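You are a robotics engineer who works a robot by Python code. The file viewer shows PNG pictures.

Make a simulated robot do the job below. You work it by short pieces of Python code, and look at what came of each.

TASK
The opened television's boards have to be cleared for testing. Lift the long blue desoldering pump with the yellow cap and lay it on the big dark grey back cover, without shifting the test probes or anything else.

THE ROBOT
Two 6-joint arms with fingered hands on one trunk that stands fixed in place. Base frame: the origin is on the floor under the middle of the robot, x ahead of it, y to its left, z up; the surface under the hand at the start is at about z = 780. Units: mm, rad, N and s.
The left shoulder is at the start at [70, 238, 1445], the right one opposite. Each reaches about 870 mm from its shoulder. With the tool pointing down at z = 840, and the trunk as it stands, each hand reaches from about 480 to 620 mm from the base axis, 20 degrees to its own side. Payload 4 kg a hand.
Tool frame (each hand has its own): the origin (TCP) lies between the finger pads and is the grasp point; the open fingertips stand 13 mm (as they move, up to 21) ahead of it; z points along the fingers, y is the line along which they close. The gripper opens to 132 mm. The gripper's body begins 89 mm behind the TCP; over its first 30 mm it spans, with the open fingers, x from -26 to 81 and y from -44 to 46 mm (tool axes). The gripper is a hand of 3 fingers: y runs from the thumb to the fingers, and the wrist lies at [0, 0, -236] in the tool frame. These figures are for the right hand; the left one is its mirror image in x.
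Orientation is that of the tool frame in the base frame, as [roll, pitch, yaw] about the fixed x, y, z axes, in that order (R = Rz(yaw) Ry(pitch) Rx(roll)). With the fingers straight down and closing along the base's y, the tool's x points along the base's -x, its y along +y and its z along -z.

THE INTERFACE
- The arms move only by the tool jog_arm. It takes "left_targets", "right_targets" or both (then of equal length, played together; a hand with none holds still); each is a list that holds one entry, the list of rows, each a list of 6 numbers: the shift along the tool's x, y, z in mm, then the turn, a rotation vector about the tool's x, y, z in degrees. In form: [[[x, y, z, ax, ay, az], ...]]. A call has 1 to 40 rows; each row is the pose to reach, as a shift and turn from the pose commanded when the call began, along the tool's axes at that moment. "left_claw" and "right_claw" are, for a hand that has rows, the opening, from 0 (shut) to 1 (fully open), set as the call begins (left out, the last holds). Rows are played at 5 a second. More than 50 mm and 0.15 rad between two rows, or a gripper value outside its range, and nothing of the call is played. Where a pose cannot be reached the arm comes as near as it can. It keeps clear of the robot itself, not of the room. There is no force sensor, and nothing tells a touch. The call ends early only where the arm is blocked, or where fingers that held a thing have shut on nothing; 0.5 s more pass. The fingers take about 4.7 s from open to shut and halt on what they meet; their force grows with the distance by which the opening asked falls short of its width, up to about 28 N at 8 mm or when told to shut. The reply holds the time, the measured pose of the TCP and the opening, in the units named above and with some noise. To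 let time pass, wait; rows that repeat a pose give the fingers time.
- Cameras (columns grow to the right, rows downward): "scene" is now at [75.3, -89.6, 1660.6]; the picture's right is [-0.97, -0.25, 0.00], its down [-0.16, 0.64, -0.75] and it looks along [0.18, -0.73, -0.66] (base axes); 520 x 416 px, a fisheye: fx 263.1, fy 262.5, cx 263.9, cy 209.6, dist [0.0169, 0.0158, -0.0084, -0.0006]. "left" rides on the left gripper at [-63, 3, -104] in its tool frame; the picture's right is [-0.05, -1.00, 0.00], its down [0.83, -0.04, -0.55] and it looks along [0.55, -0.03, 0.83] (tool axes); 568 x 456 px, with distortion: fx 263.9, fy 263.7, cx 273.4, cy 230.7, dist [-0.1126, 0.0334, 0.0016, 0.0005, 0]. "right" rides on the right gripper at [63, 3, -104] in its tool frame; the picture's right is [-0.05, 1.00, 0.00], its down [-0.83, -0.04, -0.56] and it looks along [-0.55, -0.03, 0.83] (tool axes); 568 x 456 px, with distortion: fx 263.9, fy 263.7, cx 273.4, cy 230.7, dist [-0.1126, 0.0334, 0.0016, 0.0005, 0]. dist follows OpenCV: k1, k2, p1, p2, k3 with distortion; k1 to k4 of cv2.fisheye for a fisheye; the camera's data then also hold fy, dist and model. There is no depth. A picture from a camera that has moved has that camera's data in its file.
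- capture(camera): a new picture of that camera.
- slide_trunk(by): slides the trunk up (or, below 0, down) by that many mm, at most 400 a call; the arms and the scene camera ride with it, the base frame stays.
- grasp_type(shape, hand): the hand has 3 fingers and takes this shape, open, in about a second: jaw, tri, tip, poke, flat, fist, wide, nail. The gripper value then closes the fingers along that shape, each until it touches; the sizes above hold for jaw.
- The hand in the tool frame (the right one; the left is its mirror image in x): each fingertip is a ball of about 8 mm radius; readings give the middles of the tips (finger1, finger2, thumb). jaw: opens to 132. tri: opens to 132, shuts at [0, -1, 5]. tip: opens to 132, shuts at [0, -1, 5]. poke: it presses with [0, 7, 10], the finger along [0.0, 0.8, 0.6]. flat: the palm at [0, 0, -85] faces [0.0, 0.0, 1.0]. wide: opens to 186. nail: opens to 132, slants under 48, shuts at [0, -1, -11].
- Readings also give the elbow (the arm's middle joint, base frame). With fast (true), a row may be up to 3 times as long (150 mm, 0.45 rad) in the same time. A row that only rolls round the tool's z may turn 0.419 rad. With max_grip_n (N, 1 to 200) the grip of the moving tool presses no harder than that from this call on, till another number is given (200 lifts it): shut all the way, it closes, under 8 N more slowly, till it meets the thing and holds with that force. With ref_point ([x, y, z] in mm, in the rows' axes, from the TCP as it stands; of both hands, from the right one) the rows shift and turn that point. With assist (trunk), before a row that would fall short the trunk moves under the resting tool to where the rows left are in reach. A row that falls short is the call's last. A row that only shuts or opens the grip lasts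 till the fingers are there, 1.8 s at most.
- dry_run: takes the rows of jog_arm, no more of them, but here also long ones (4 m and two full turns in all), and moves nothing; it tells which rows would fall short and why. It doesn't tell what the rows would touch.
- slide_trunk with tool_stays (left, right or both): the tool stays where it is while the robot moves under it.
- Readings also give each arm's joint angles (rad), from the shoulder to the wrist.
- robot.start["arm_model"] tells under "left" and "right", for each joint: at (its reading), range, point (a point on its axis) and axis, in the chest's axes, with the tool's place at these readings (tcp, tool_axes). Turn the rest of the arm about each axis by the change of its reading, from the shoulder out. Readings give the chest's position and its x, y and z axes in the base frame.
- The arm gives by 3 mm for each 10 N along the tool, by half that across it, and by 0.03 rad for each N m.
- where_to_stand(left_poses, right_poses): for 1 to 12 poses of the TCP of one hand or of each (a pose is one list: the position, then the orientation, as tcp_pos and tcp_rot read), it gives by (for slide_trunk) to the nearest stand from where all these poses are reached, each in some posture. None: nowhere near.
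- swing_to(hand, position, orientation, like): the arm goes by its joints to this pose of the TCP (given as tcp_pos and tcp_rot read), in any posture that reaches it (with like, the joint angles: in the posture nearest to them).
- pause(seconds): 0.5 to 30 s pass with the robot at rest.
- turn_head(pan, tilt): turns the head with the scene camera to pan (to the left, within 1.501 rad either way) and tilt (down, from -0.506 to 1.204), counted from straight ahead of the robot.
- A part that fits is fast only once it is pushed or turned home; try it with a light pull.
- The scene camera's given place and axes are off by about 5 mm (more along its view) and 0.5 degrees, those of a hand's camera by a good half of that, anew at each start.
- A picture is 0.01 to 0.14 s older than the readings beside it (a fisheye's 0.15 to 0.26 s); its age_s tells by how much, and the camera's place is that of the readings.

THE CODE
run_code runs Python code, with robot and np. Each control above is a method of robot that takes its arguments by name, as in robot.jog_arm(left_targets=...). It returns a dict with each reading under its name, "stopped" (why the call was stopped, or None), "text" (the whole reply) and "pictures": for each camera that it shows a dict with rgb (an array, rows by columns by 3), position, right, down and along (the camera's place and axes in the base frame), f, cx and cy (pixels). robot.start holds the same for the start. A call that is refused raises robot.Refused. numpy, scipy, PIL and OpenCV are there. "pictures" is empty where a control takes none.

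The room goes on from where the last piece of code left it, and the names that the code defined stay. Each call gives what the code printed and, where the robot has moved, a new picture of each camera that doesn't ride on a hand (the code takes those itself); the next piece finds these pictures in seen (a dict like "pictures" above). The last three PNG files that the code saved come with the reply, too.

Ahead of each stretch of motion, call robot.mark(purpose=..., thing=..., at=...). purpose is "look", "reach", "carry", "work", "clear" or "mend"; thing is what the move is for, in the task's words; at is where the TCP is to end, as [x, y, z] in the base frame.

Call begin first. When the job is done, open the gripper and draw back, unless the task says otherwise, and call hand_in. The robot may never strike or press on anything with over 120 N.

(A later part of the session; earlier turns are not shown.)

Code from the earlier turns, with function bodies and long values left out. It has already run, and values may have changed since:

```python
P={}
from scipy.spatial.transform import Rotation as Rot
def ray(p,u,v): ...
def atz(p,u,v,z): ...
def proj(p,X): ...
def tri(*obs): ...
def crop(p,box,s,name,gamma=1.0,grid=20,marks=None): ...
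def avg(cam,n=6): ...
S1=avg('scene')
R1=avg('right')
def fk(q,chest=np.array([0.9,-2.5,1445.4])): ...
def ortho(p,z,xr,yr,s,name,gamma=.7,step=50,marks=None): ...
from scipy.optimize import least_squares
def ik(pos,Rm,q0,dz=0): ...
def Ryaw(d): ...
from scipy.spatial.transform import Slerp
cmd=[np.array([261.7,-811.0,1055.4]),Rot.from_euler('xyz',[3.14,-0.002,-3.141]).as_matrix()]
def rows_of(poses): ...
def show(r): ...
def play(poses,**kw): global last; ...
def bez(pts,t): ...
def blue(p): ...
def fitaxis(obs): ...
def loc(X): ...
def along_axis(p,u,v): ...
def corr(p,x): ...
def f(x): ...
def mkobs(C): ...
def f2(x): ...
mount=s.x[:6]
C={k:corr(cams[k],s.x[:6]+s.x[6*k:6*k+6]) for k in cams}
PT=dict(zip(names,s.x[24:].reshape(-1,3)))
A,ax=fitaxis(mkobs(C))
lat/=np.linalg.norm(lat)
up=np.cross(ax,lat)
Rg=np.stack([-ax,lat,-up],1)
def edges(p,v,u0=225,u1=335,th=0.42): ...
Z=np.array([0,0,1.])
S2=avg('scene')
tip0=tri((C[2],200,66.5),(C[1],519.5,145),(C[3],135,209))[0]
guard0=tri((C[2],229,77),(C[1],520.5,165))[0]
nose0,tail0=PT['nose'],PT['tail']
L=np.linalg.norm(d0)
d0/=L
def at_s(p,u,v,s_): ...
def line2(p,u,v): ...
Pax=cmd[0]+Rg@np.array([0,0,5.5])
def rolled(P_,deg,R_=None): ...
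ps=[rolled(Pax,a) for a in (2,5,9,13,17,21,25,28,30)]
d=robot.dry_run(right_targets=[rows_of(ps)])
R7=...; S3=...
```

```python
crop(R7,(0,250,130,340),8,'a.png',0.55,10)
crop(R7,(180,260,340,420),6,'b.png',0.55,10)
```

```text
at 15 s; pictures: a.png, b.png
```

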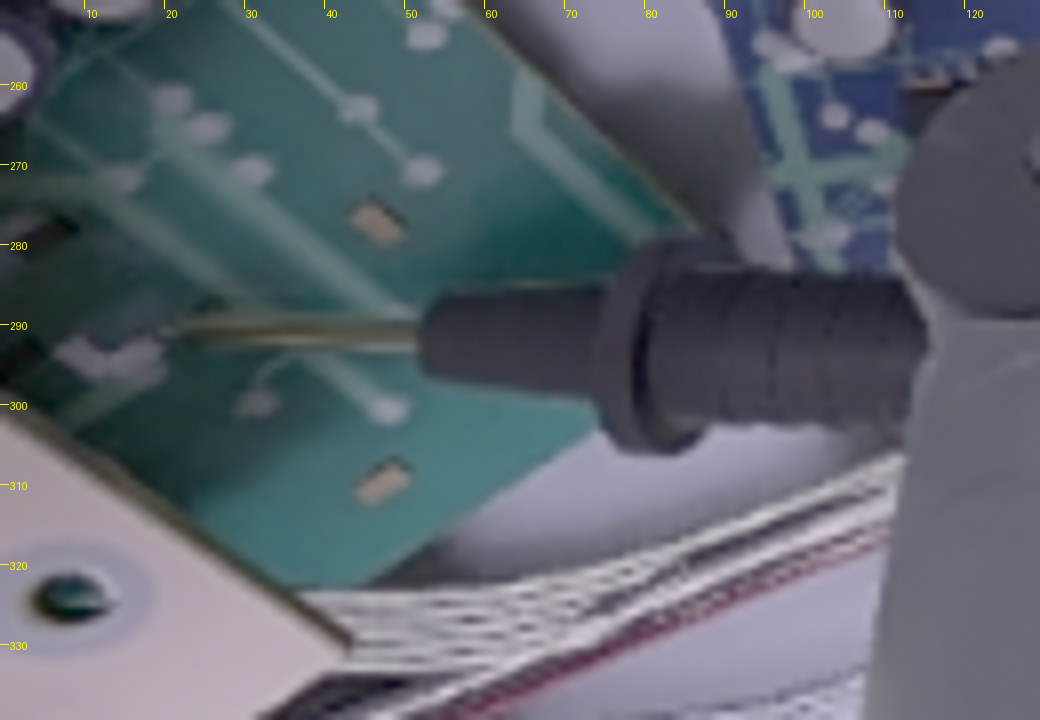

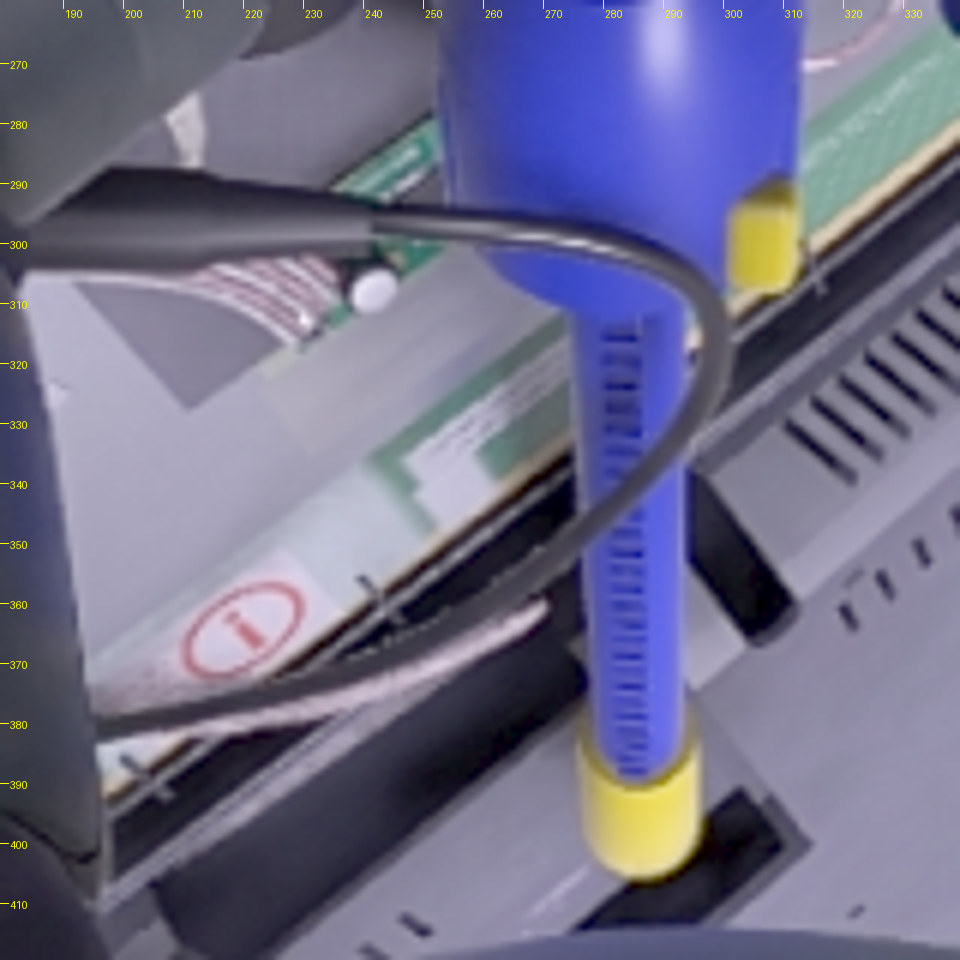

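```python
g=tri((C[6],109,236.8),(C[7],47.5,309.5));print('green',g,tri((C[6],111.5,213.5),(C[7],46.5,277.5)))
def probe_pose(p,tipuv,tailuv,zs):
  for zt in zs:
    tp=atz(p,*tipuv,zt);o,d=ray(p,*tailuv)
    b=(o-tp)@d;c=(o-tp)@(o-tp)-L*L
    for t in (-b-np.sqrt(b*b-c),-b+np.sqrt(b*b-c)):
        tl=o+t*d;d1=(tl-tp)/L
        print(zt,'tip',tp.round(1),loc(tp),'tail',tl.round(1),loc(tl),'mid shift',((tp+tl-tip0-tail0)/2).round(1),'turn',np.degrees(np.arccos(d0@d1)).round(1))
probe_pose(C[7],(20,290.5),(241,296.5),[g[0][2]+.5])
print('cap',tri((C[7],286,394),(S3,324,200)), tri((C[3],281,343),(S1,328,203.5)))
print('plateau edge',loc(atz(C[2],314,231,836.5)),loc(atz(C[2],315.5,278,836.5)),loc(atz(C[2],385,225,836.5)))
```

```text
green (array([ 310.6, -504.9,  826.4]), [0.7, 0.7]) (array([ 308.9, -487.1,  825.3]), [0.6, 0.6])
826.9 tip [ 299.4 -493.   826.9] [ 32.1 -99.4 -25.2] tail [ 383.5 -460.3  877.1] [38.1 -9.9 25.9] mid shift [ 1.5 10.9 -3.4] turn 17.1
826.9 tip [ 299.4 -493.   826.9] [ 32.1 -99.4 -25.2] tail [ 394.2 -470.9  861.5] [54.  -5.5 11.7] mid shift [  6.9   5.6 -11.2] turn 9.3
cap (array([ 489.1, -586.2,  843.4]), [2.9, 2.9]) (array([ 462.2, -580.4,  852.2]), [2.9, 2.9])
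plateau edge [191.   34.8   0.5] [267.4  58.8   8.3] [165.7 119.5  -2. ]
at 15 s; pictures: none, as the robot has not moved
```

```python
def pitched(deg): # raises the cap
    return Rot.from_rotvec(-lat*np.radians(deg)).as_matrix()@Rg
assert (-pitched(2)[:,0])[2]>ax[2]
ps=[rolled(Pax+l*lat+h*Z,30+ro,pitched(pi)) for l,h,pi,ro in [(1,.4,.8,1),(3,.8,1.6,2),(5.5,1,2.1,3),(8,1.2,2.3,4),(11,1.4,2.4,5),(14,1.6,2.5,5),(17,1.8,2.6,5),(21,2,2.7,5),(26,2.5,2.8,5),(31,3.2,2.9,5),(35,4,3,5)]]
robot.mark(purpose="carry",thing="blue desoldering pump",at=ps[-1][0].tolist())
play(ps)
R8=avg('right');C[8]=corr(R8,mount)
print('tcp',loc(last['right_tcp_pos']))
mk=proj(C[8],[PT['tail'],PT['nose'],PT['bscrew'],PT['h3']])
crop(R8,(0,0,568,456),2,'a.png',0.7,50,marks=mk)
S4=avg('scene');crop(S4,(270,180,370,280),9,'b.png',0.7,10)
```

```text
{'time': 18.0, 'stopped': None, 'right_tcp_pos': [432.6, -409.3, 869.7], 'right_tcp_rot': [2.532, -0.046, 2.066], 'right_width': 19.6, 'right_fingertips': [[11.4, 18.6, 4.8], [-12.2, 18.1, 5.5], [0.2, -18.3, 4.1]], 'right_joint angles': [-0.279, 0.682, 0.0, 1.463, 1.223, -0.761, -0.853], 'right_elbow': [31.2, -441.6, 1198.1], 'chest position': [3.1, -0.7, 1444.5]}
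tcp [17.2 57.5 16.3]
at 18 s; pictures: scene, a.png, b.png
```

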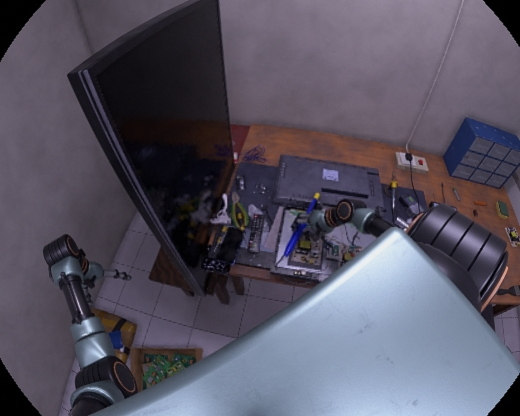

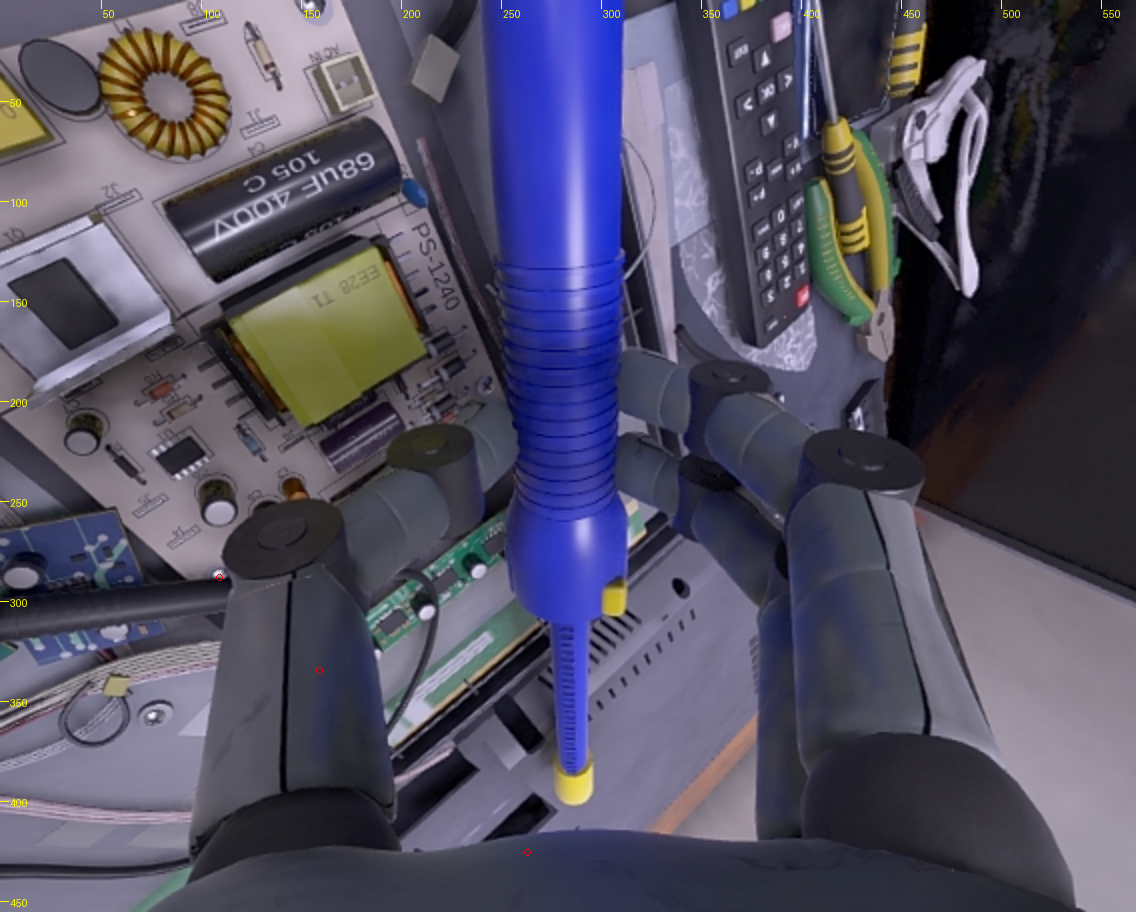

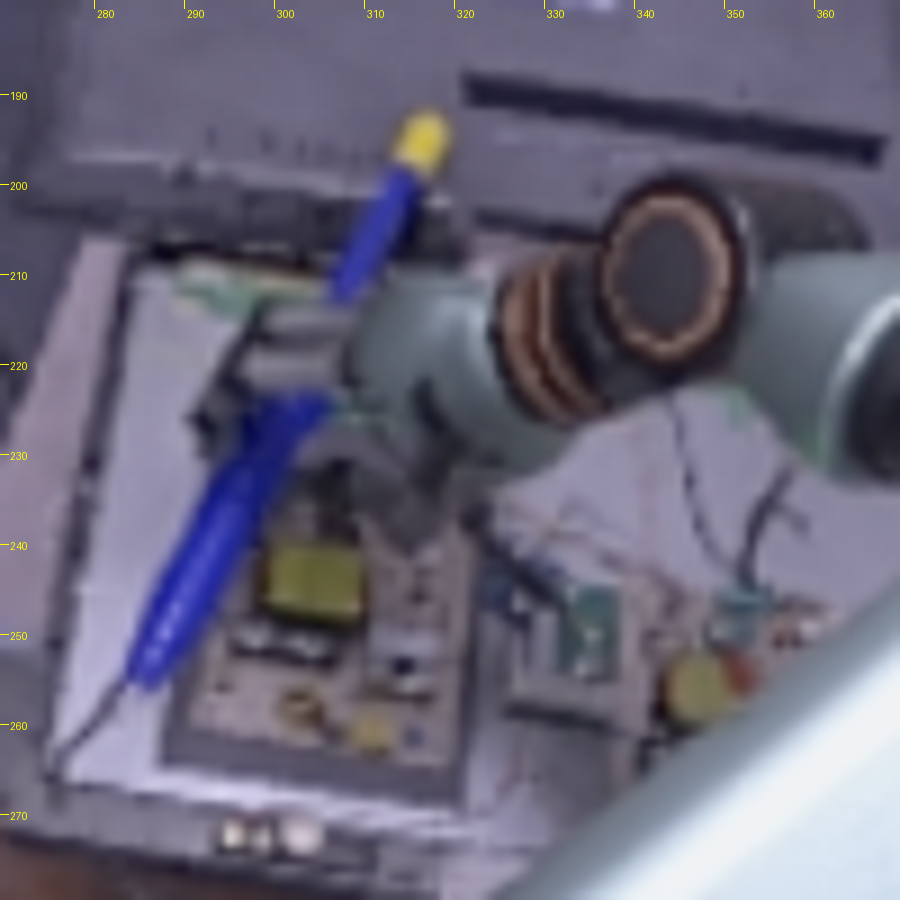

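```python
Lp=P['left']
print('TV corner',tri((Lp,401,116),(S1,200,297)))
print('table',[atz(Lp,*uv,z).round() for uv in [(403,108),(335,0)] for z in (600,780)])
def Rpump(yaw,pitch):
    a=np.array([np.cos(np.radians(yaw))*np.cos(np.radians(pitch)),np.sin(np.radians(yaw))*np.cos(np.radians(pitch)),np.sin(np.radians(pitch))])
    l=np.cross(Z,a);l/=np.linalg.norm(l);return np.stack([-a,l,-np.cross(a,l)],1)
P0=Pax+35*lat+4*Z
Pp=np.array([606,-602,856.]);yawp=-111
Ph=Pp+Z*(110+18)
ts=np.array([0.03,0.08,.15,.23,.32,.41,.5,.59,.68,.77,.85,.92,.97,1])
def sm(t): t=np.clip((t-0.08)/0.92,0,1);return t
ps=[rolled(bez([P0,P0+[10,0,110],Ph],t),35-15*sm(t),Rpump(-61.7+(yawp+61.7)*sm(t),-2.8+5.8*min(1,t*2))) for t in ts]
print(np.round(rows_of(ps)[0],1))
d=robot.dry_run(right_targets=[rows_of(ps+[rolled(Ph-24*Z,20,Rpump(yawp,3))])]);print(d['text'])
q=last['right_joint angles']
for p,Rm in ps+[rolled(Ph-24*Z,20,Rpump(yawp,3))]:
    q,e=ik(p,Rm,q);print(p.round(),q.round(2),round(e,1))
a_=-Rpump(yawp,3)[:,0]
ortho(C[2],836.5,(300,850),(-950,-380),1.8,'a.png',marks=[(*(Pp+s_*a_)[:2],r_) for s_,r_ in [(-130,3),(-80,12),(-40,12),(0,12),(45,16),(100,6),(150,6),(200,9)]])
```

```text
TV corner (array([532.2,   1.5, 554.3]), [4.4, 4.4])
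table [array([554.,  20., 600.]), array([575., 105., 780.]), array([690., 157., 600.]), array([657., 189., 780.])]
[-0.2  4.2 -5.   0.  -0.3 -0.2]
every row is in reach
right fingertips at the last pose, as now bent (base frame): [[625.0, -595.0, 967.0], [616.0, -618.0, 969.0], [588.0, -595.0, 957.0]]
[ 433. -410.  875.] [-0.27  0.68  0.    1.46  1.22 -0.77 -0.85] 0.0
[ 434. -411.  885.] [-0.28  0.71  0.    1.5   1.2  -0.77 -0.8 ] 0.0
[ 438. -414.  899.] [-0.31  0.73  0.    1.57  1.1  -0.76 -0.62] 0.0
[ 444. -420.  914.] [-0.31  0.76  0.    1.64  0.98 -0.78 -0.43] 0.0
[ 454. -429.  929.] [-0.29  0.77  0.    1.68  0.87 -0.83 -0.25] 0.0
[ 465. -441.  942.] [-0.25  0.78  0.    1.7   0.78 -0.9  -0.11] 0.0
[ 480. -457.  954.] [-0.19  0.77  0.    1.69  0.72 -0.98 -0.02] 0.0
[ 497. -475.  964.] [-0.1   0.76  0.    1.63  0.69 -1.06  0.03] 0.0
[ 516. -497.  972.] [ 0.01  0.74  0.    1.54  0.66 -1.13  0.05] 0.0
[ 538. -523.  979.] [ 0.14  0.71  0.    1.42  0.63 -1.19  0.05] 0.0
[ 559. -547.  984.] [ 0.28  0.67  0.    1.26  0.58 -1.22  0.03] 0.0
[ 579. -571.  987.] [ 0.43  0.64  0.    1.07  0.52 -1.22  0.  ] 0.0
[ 595. -590.  988.] [ 0.56  0.62  0.    0.9   0.47 -1.19 -0.03] 0.0
[ 604. -601.  989.] [ 0.66  0.6   0.    0.75  0.44 -1.16 -0.06] 0.0
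[ 604. -601.  965.] [ 0.69  0.58  0.    0.63  0.42 -1.08 -0.1 ] 0.0
at 18 s; pictures: scene, a.png
```

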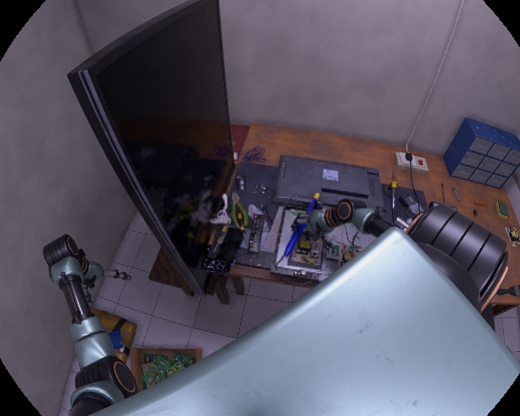

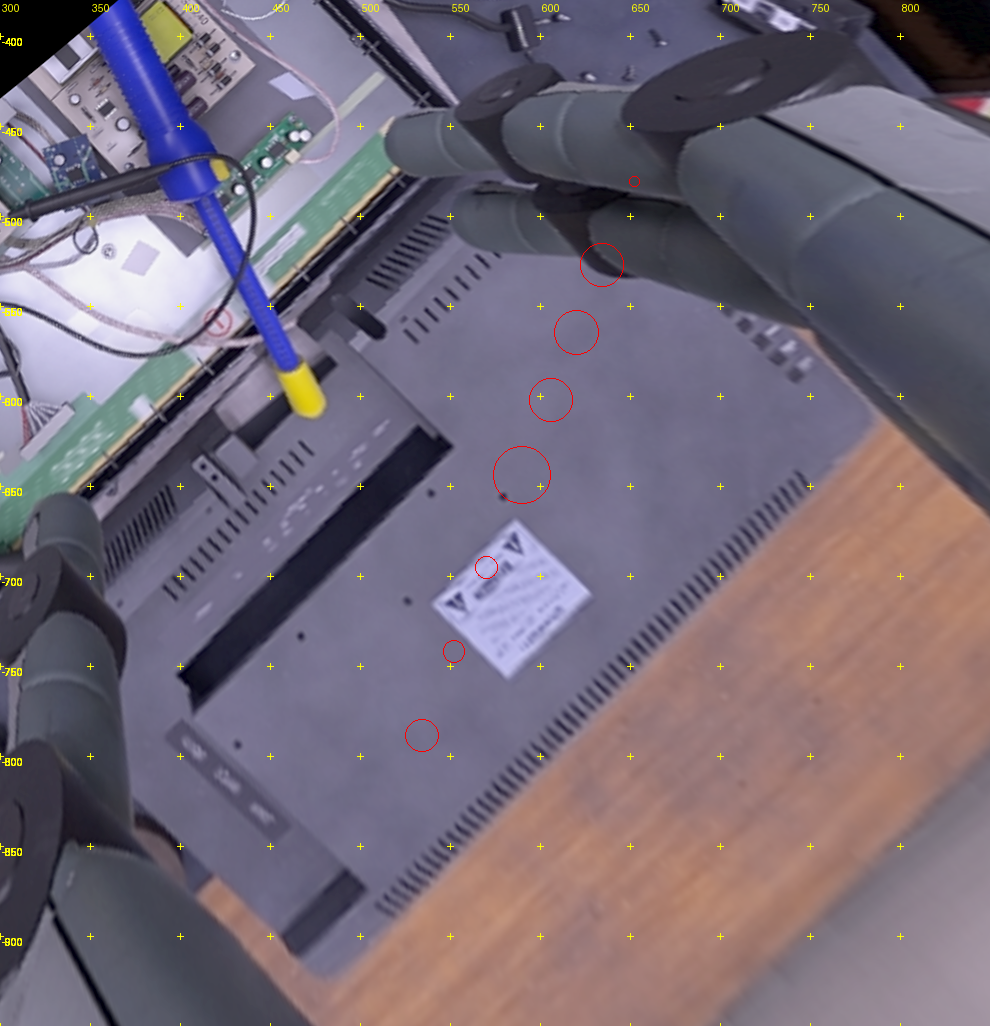

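```python
robot.mark(purpose="carry",thing="blue desoldering pump",at=(ps[-1][0]-110*Z).tolist())
play(ps)
R9=avg('right');C[9]=corr(R9,mount)
crop(R9,(0,0,568,456),2,'a.png',0.7,50,marks=proj(C[9],[PT[k] for k in ('h1','h2','h3','h4','l1','l2','l3','l4','step')]))
print([ (v,np.round(edges(R9,v),1).tolist(),np.round(edges(R8,v),1).tolist()) for v in (10,100,265,360)])
ok=last['stopped'] is None and last['right_width']>15 and all(np.abs(np.subtract(edges(R9,v),edges(R8,v))).max()<4 for v in (10,100,265,360))
if ok:
    z0=last['chest position'][2]
    last=robot.slide_trunk(by=-110);show(last)
    cmd[0]=cmd[0]+Z*(last['chest position'][2]-z0)
    R10=avg('right');C[10]=corr(R10,mount)
    crop(R10,(0,0,568,456),2,'b.png',0.7,50,marks=proj(C[10],[PT[k] for k in ('h1','h2','h3','h4','l1','l2','l3','l4','step')]))
    S5=avg('scene');crop(S5,(260,130,400,270),7,'c.png',0.7,10)
print(ok,cmd[0])
```

```text
{'time': 21.4, 'stopped': None, 'right_tcp_pos': [605.0, -600.1, 991.1], 'right_tcp_rot': [2.791, 0.053, 1.204], 'right_width': 18.1, 'right_fingertips': [[11.1, 17.4, 4.6], [-11.2, 16.9, 5.0], [0.6, -18.1, 4.3]], 'right_joint angles': [0.613, 0.618, 0.0, 0.834, 0.45, -1.194, -0.035], 'right_elbow': [246.8, -421.1, 1250.8], 'chest position': [3.4, -1.2, 1444.7]}
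[(10, [234.9, 306.7], [240.9, 312.1]), (100, [242.9, 306.5], [246.9, 311.9]), (265, [251.6, 311.8], [253.7, 313.2]), (360, [278.3, 293.3], [276.9, 294.3])]
False [ 604.34076617 -601.07334749  989.16122643]
at 21 s; pictures: scene, a.png
```

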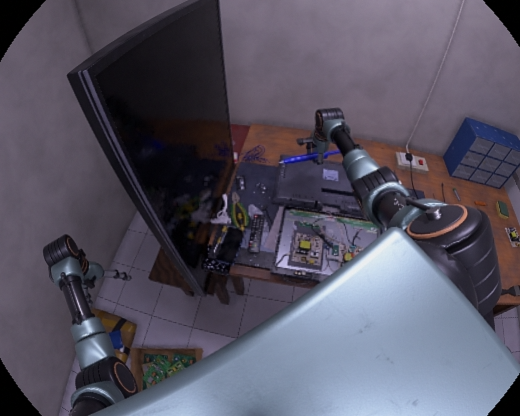

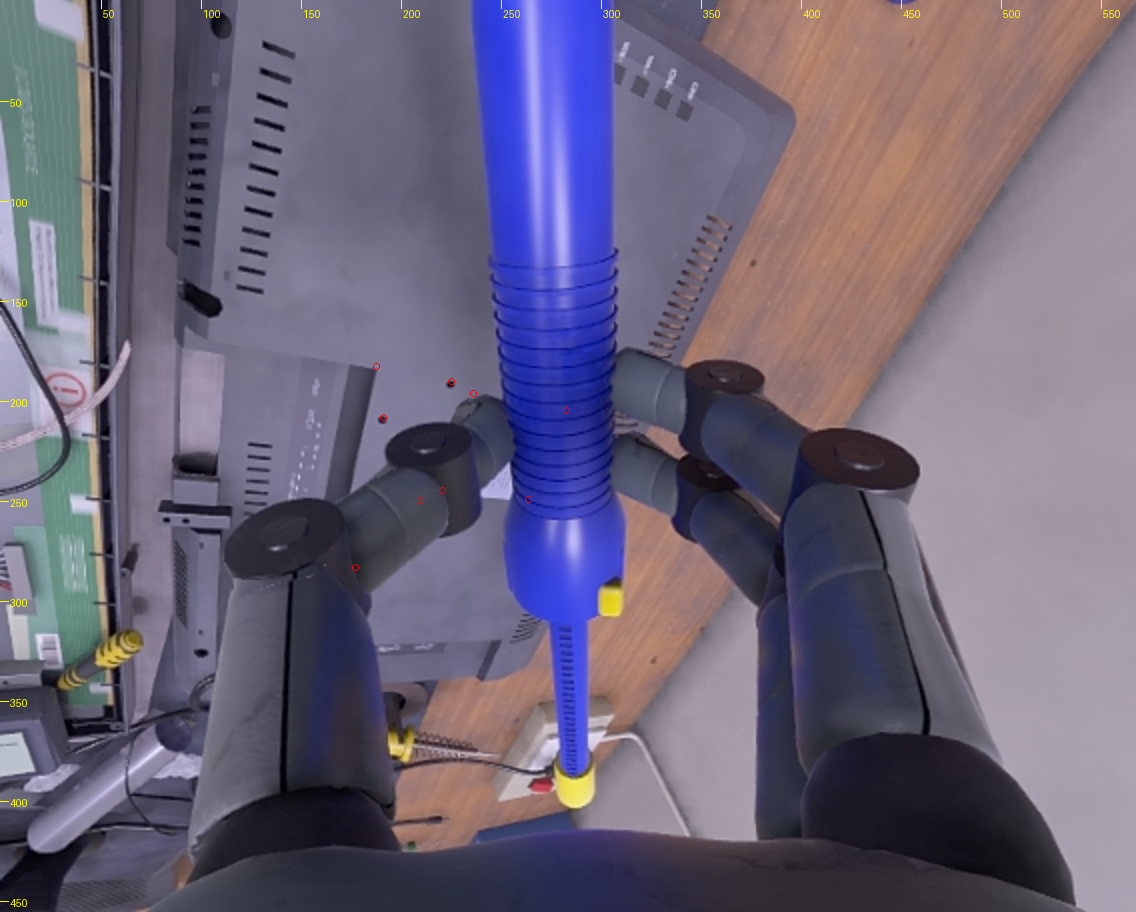

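```python
robot.mark(purpose="carry",thing="blue desoldering pump",at=(cmd[0]-115*Z).tolist())
z0=last['chest position'][2]
last=robot.slide_trunk(by=-115);show(last)
cmd[0]=cmd[0]+Z*(last['chest position'][2]-z0)
R10=avg('right');C[10]=corr(R10,mount)
crop(R10,(0,0,568,456),2,'b.png',0.7,50,marks=proj(C[10],[PT[k] for k in ('h1','h2','h3','h4','l1','l2','l3','l4','step')]))
S5=avg('scene');crop(S5,(260,130,400,270),7,'c.png',0.7,10)
print(cmd[0])
ob=[]
for v in (70,100,120,240):
    for u in edges(R10,v): ob.append((ray(C[10],u,v),12.6))
for v in (318,330,345,360,370):
    for u in edges(R10,v): ob.append((ray(C[10],u,v),6.4))
def fit_held(ob,P_,R_):
    def ff(x):
        a0=P_+R_@[0,x[0],x[1]];b0=P_+R_@[-200,x[2],x[3]];a=(b0-a0)/np.linalg.norm(b0-a0)
        return [abs((o-a0)@np.cross(a,d))/np.linalg.norm(np.cross(a,d))-r_ for (o,d),r_ in ob]
    s=least_squares(ff,[0,5,0,5]);print(s.x.round(1),(P_+R_@[0,*s.x[:2]]).round(1),(P_+R_@[-200,*s.x[2:]]).round(1),np.std(s.fun).round(2))
fit_held(ob,np.array(last['right_tcp_pos']),Rot.from_euler('xyz',last['right_tcp_rot']).as_matrix())
```

```text
{'time': 23.4, 'stopped': None, 'right_tcp_pos': [603.3, -600.1, 875.9], 'right_tcp_rot': [2.792, 0.056, 1.204], 'right_width': 18.1, 'right_fingertips': [[11.1, 17.4, 4.6], [-11.2, 16.9, 5.0], [0.6, -18.1, 4.3]], 'right_joint angles': [0.611, 0.62, 0.0, 0.836, 0.452, -1.194, -0.035], 'right_elbow': [245.6, -425.6, 1129.9], 'chest position': [3.2, -0.6, 1329.7]}
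[ 604.34076617 -601.07334749  874.16122643]
[-1.5  6.  -0.9  3.6] [ 603.7 -600.6  869.7] [ 531.9 -786.8  883.4] 0.15
at 23 s; pictures: scene, b.png, c.png
```

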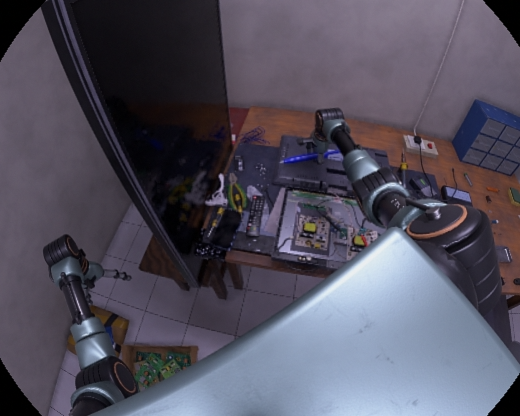

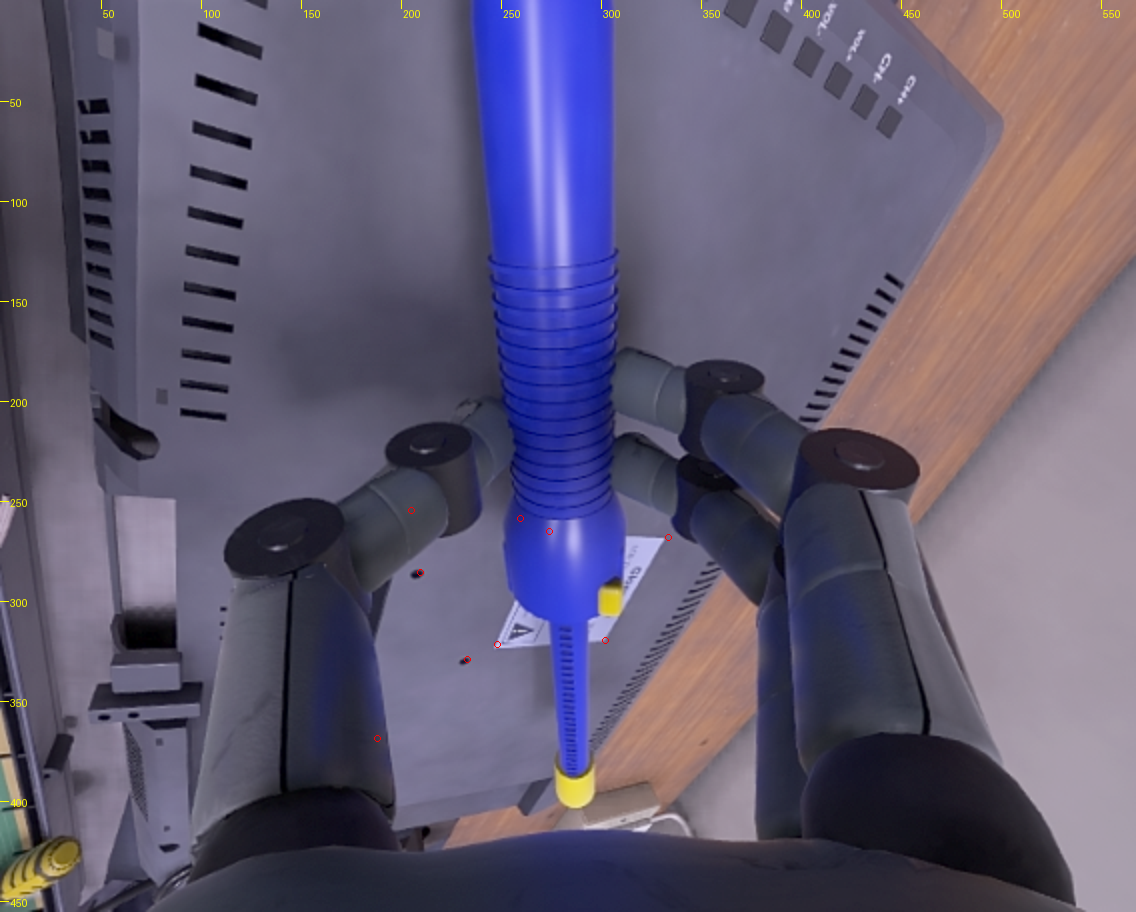

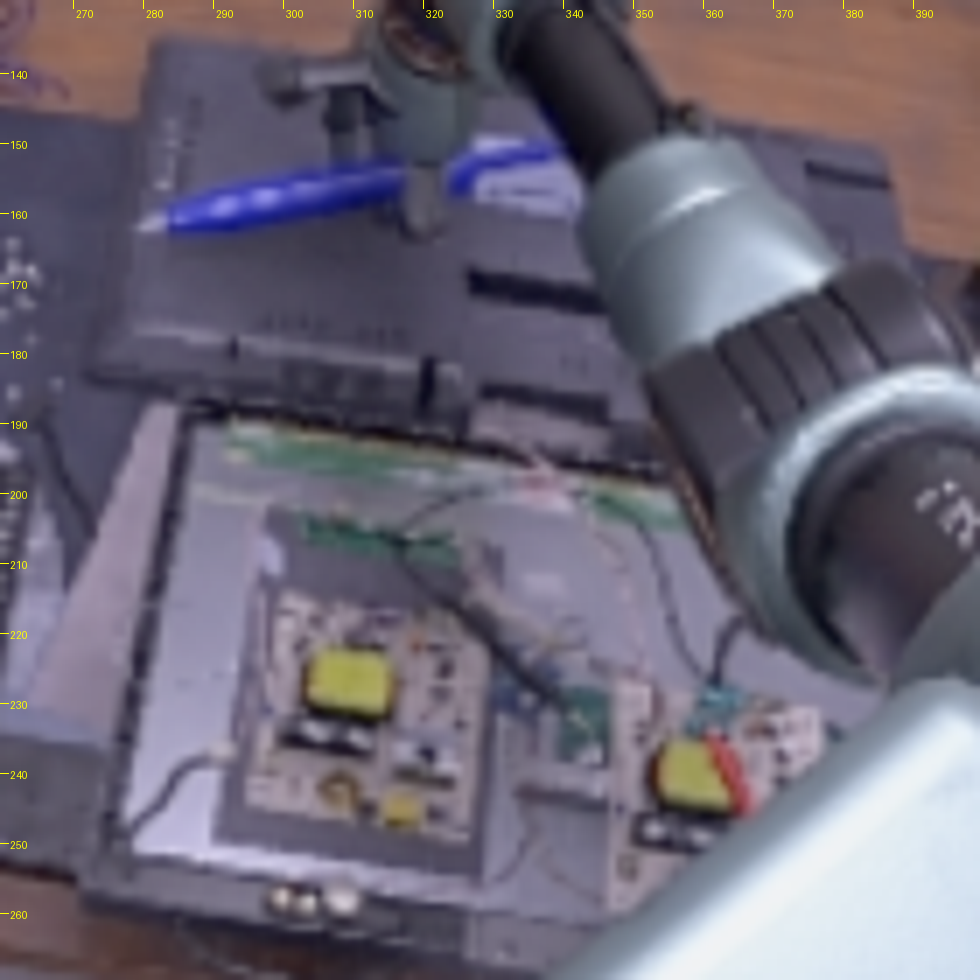

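```python
Rp=cmd[1].copy();c0=cmd[0].copy()
ps=[(c0-h*Z,Rp) for h in (4,8,11,13,14.5)]
robot.mark(purpose="carry",thing="blue desoldering pump",at=ps[-1][0].tolist())
play(ps)
R11=avg('right');C[11]=corr(R11,mount)
crop(R11,(0,0,568,456),2,'b.png',0.7,50,marks=proj(C[11],[PT[k] for k in ('h1','h2','h3','h4','l1','l2','l3','l4','step')]))
ob=[]
for v in (70,100,120,240):
    for u in edges(R11,v): ob.append((ray(C[11],u,v),12.6))
for v in (318,330,345,360,370):
    for u in edges(R11,v): ob.append((ray(C[11],u,v),6.4))
fit_held(ob,np.array(last['right_tcp_pos']),Rot.from_euler('xyz',last['right_tcp_rot']).as_matrix())
```

```text
{'time': 24.7, 'stopped': None, 'right_tcp_pos': [603.2, -601.3, 861.6], 'right_tcp_rot': [2.792, 0.056, 1.204], 'right_width': 18.5, 'right_fingertips': [[11.1, 17.4, 4.6], [-11.2, 16.9, 5.0], [-0.7, -18.6, 4.1]], 'right_joint angles': [0.627, 0.602, 0.0, 0.771, 0.442, -1.145, -0.054], 'right_elbow': [248.3, -419.9, 1132.6], 'chest position': [3.5, -0.5, 1329.7]}
[-1.3  6.9 -0.9  4.6] [ 604.1 -602.1  854.7] [ 532.2 -788.2  868.2] 0.18
at 25 s; pictures: scene, b.png
```

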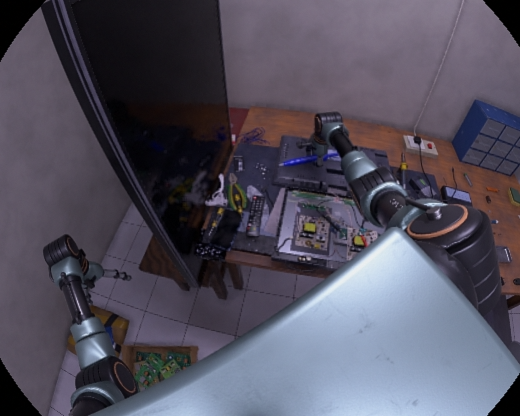

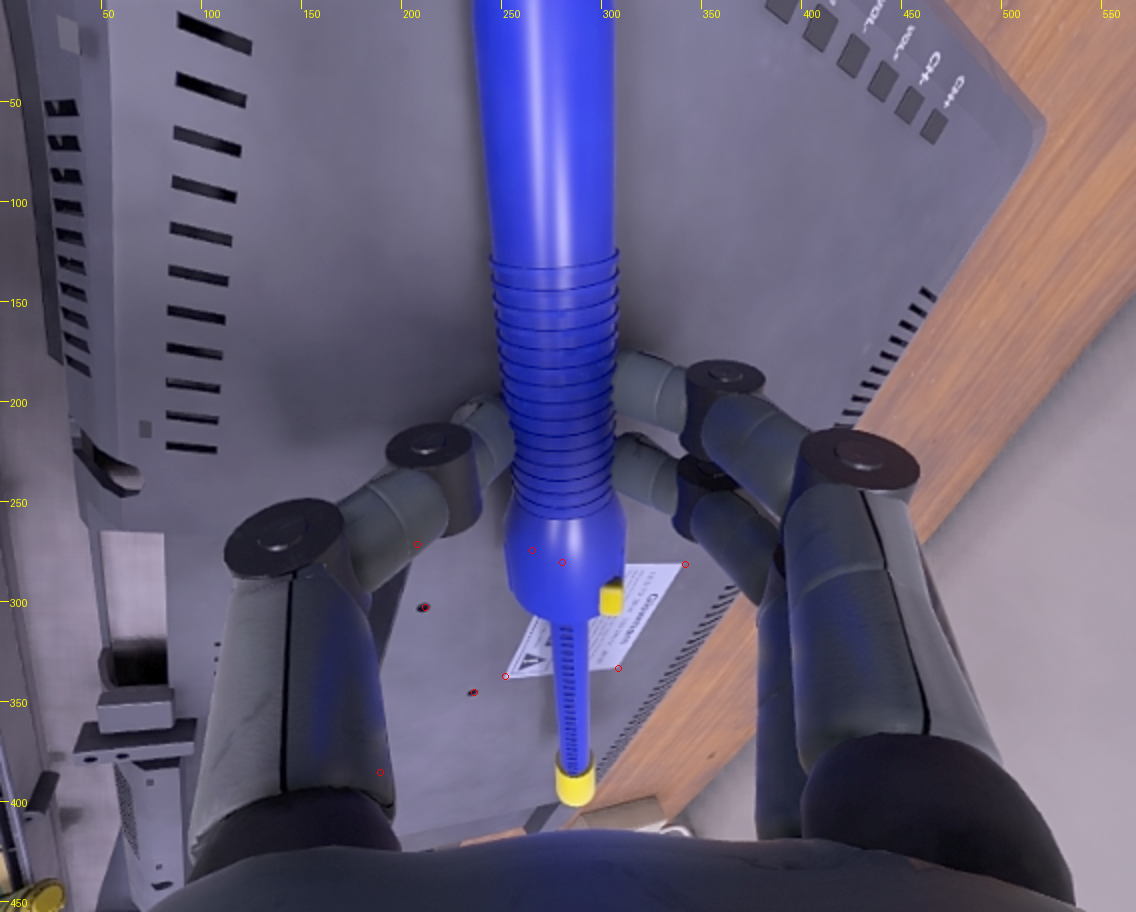

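```python
c1=cmd[0].copy()
ps=[(c1+Rp[:,1]*k,Rp) for k in (0,0.3,1,2,3,4)]
robot.mark(purpose="clear",thing="blue desoldering pump",at=ps[-1][0].tolist())
play(ps,right_claw=0.38)
Ra=robot.capture(camera='right')['pictures']['right']
R12=avg('right');C[12]=corr(R12,mount)
crop(R12,(0,0,568,456),2,'b.png',0.7,50,marks=proj(C[12],[PT[k] for k in ('h1','h2','h3','h4','l1','l2','l3','l4','step')]))
print([(np.round(edges(Ra,v,200,380),1),np.round(edges(R12,v,200,380),1)) for v in (50,265,360)])
```

```text
{'time': 27.4, 'stopped': None, 'right_tcp_pos': [606.8, -602.0, 866.1], 'right_tcp_rot': [2.794, 0.055, 1.204], 'right_width': 51.2, 'right_fingertips': [[12.4, 33.3, 5.0], [-12.2, 33.6, 5.4], [0.3, -37.5, 5.2]], 'right_joint angles': [0.658, 0.599, 0.0, 0.738, 0.433, -1.148, -0.066], 'right_elbow': [255.6, -416.8, 1138.6], 'chest position': [1.7, -0.1, 1329.6]}
[(array([239.5, 303.6]), array([239.5, 303.6])), (array([255.1, 313.2]), array([255. , 313.2])), (array([283.6, 298.1]), array([283.6, 298.1]))]
at 27 s; pictures: scene, b.png
```

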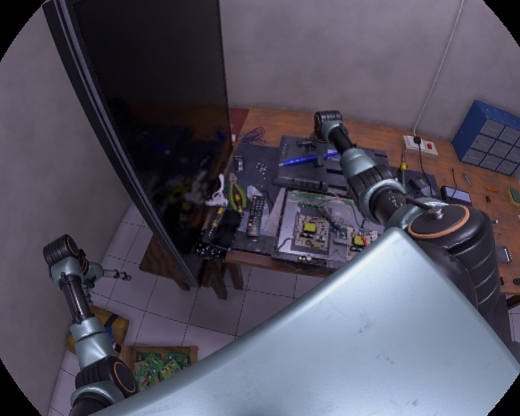

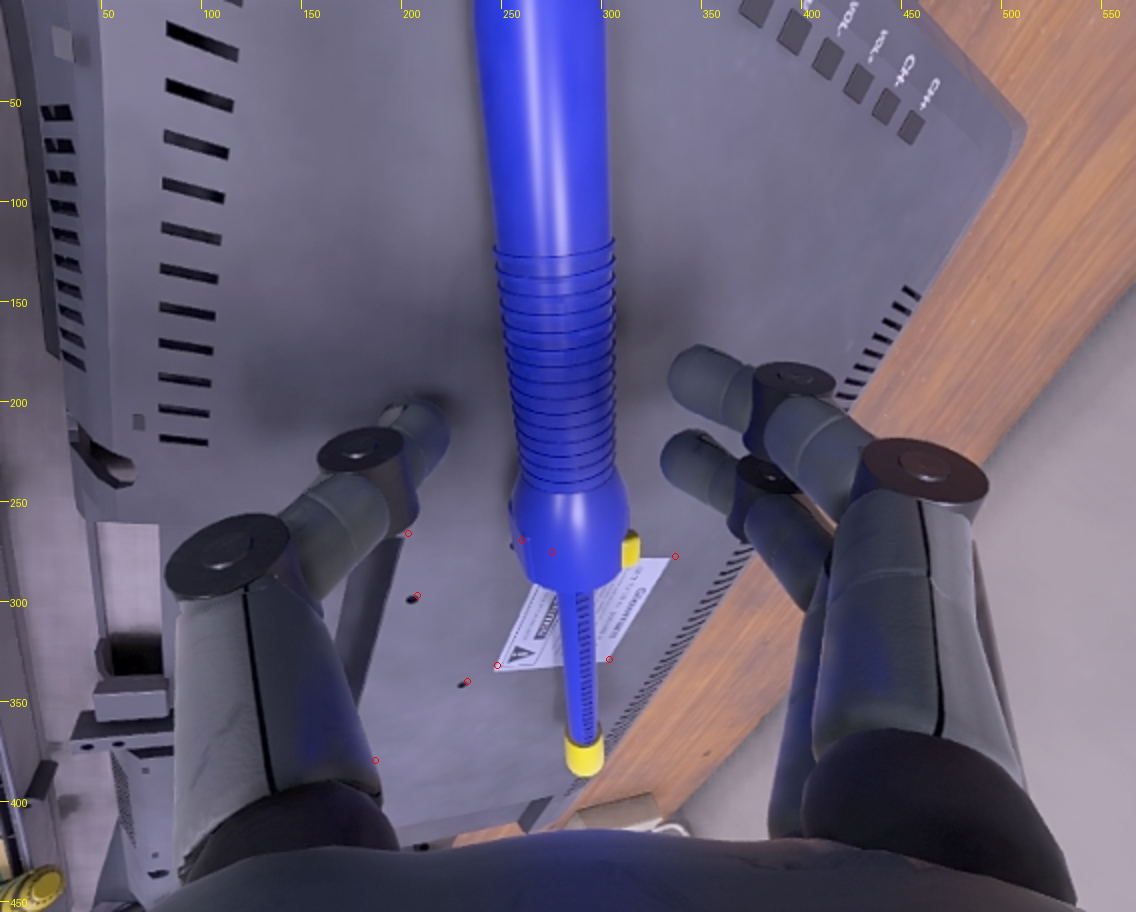

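```python
c2=cmd[0].copy();E=np.array([530,-555,1020.])
sl=Slerp([0,1],Rot.from_matrix([Rp,rolled(E,10,Rpump(yawp,0))[1]]))
ps=[(bez([c2,c2-70*Rp[:,2],E],t),sl(t*t).as_matrix()) for t in (.07,.18,.32,.48,.64,.79,.92,1)]
d=robot.dry_run(right_targets=[rows_of(ps)]);print(d['text'])
if 'every row is in reach' in d['text']:
    robot.mark(purpose="clear",thing="blue desoldering pump",at=E.tolist())
    play(ps,right_claw=1.0)
    R13=avg('right');C[13]=corr(R13,mount)
    red0=tri((C[2],160,42),(C[1],548,122))[0]
    crop(R13,(0,0,568,456),2,'a.png',0.7,50,marks=proj(C[13],[PT[k] for k in ('h1','h3','l3','l4','step','tail','nose','bscrew','bscrew2')]+[red0]))
    crop(R13,(0,60,200,260),5,'b.png',0.7,10)
    S6=avg('scene');crop(S6,(220,110,420,290),5,'c.png',0.7,10)
```

```text
every row is in reach
right fingertips at the last pose, as now bent (base frame): [[564.0, -555.0, 1022.0], [556.0, -577.0, 1023.0], [496.0, -541.0, 1010.0]]
{'time': 29.4, 'stopped': None, 'right_tcp_pos': [528.5, -554.5, 1021.7], 'right_tcp_rot': [2.964, 0.003, 1.204], 'right_width': 132.3, 'right_fingertips': [[12.5, 73.4, 6.2], [-12.4, 74.4, 5.3], [-1.1, -74.4, 3.8]], 'right_joint angles': [0.469, 0.866, 0.0, 1.435, 0.77, -1.775, 0.243], 'right_elbow': [190.2, -480.9, 1158.1], 'chest position': [3.2, -1.3, 1330.2]}
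at 29 s; pictures: scene, a.png, b.png, c.png
```

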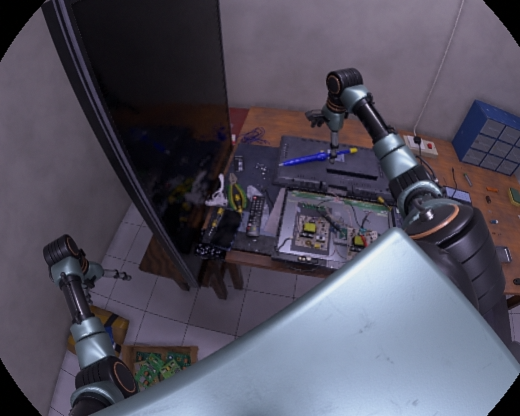

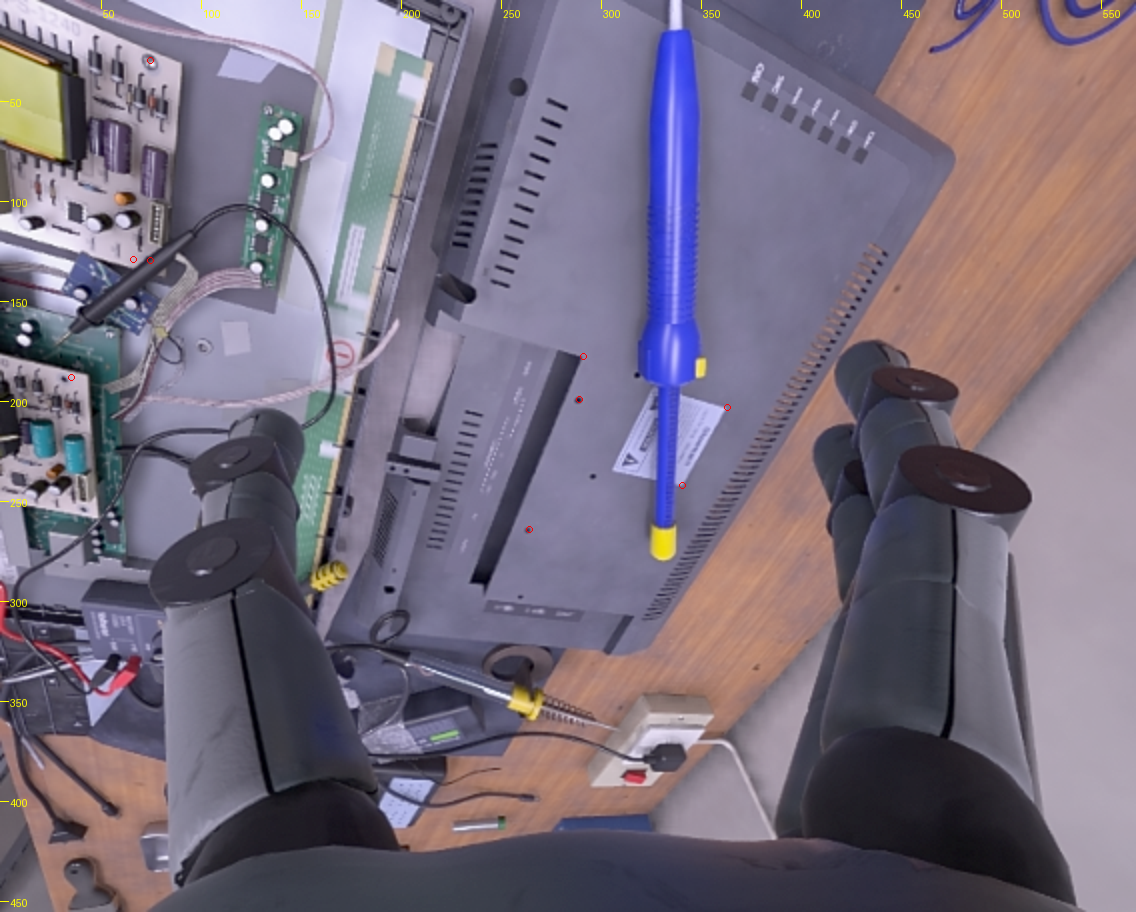

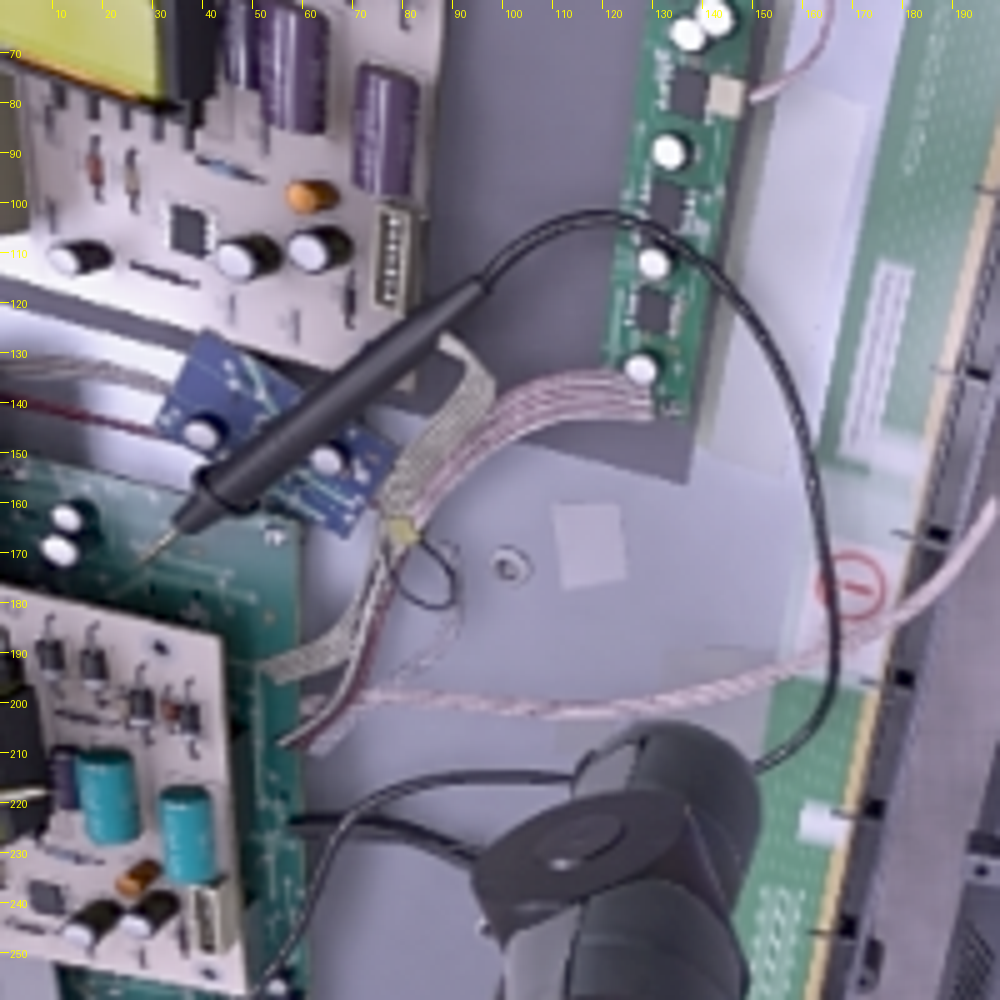

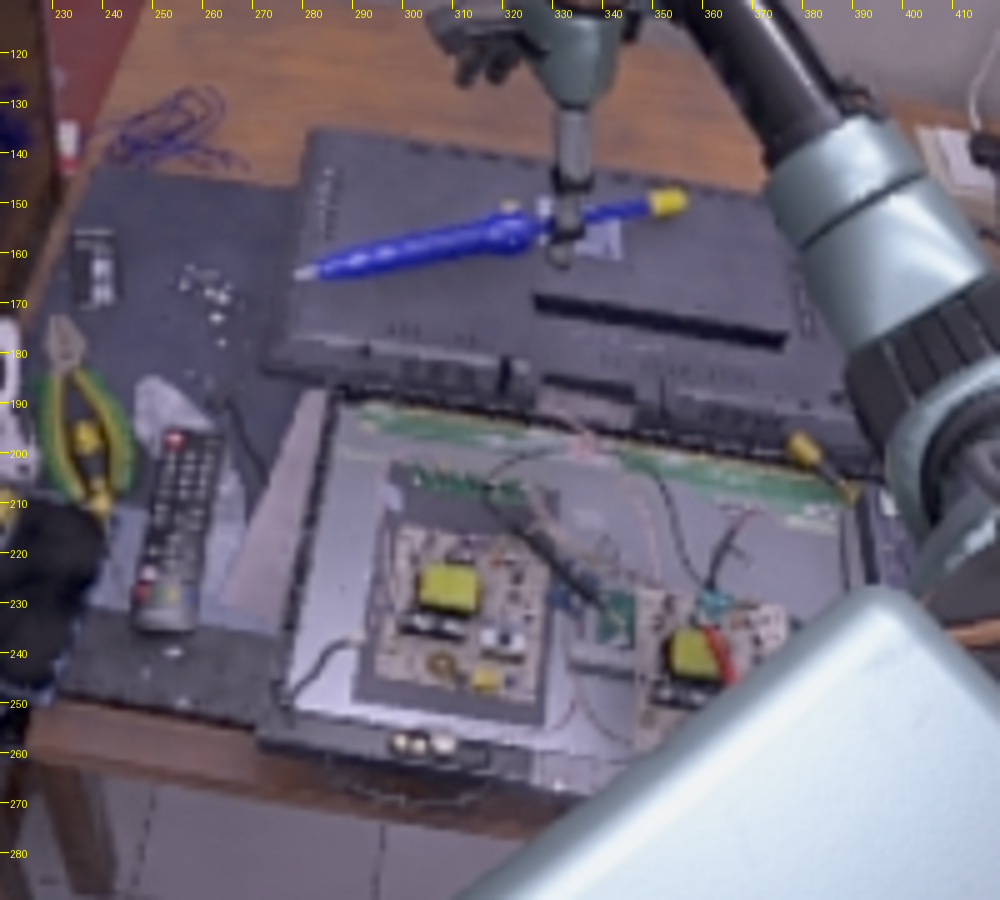

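```python
# probe axis = intersection of its planes in two hand pictures
def plane(p,a,b):
    o,d1=ray(p,*a);_,d2=ray(p,*b);n=np.cross(d1,d2);return o,n/np.linalg.norm(n)
o8,n8=plane(C[8],(2,308),(105,298))
def onpl(uv):
    o,d=ray(C[13],*uv);return o+d*((o8-o)@n8)/(d@n8)
tp,tl=onpl((23,177.5)),onpl((96,116.5));d1=(tl-tp)/np.linalg.norm(tl-tp)
print(tp.round(1),tl.round(1),'len',np.linalg.norm(tl-tp).round(1))
print('tip shift',np.linalg.norm(tp-tip0).round(1),'tail shift',np.linalg.norm(tl-tail0).round(1),'mid',((tp+tl-tip0-tail0)/2).round(1),np.linalg.norm((tp+tl-tip0-tail0)/2).round(1),'turn',np.degrees(np.arccos(d0@d1)).round(1))
redtip=tri((C[2],174,58),(C[3],97,217))[0];print('red tip',redtip,proj(C[13],redtip).round(1))
print('pump nozzle',atz(S6,278.5,164.3,843).round(),'cap',atz(C[13],331,272,856).round())
```

```text
[ 286.4 -485.   825.4] [ 401.5 -473.4  831. ] len 115.8
tip shift 27.5 tail shift 37.9 mid [  4.    8.4 -27.2] 28.8 turn 16.0
red tip [ 275.7 -508.1  866.9] [[ 10.  216.1]]
pump nozzle [ 656. -479.  843.] cap [ 549. -784.  856.]
at 29 s; pictures: none, as the robot has not moved
```

Request:
hand_in()

```text
Handed in.
```

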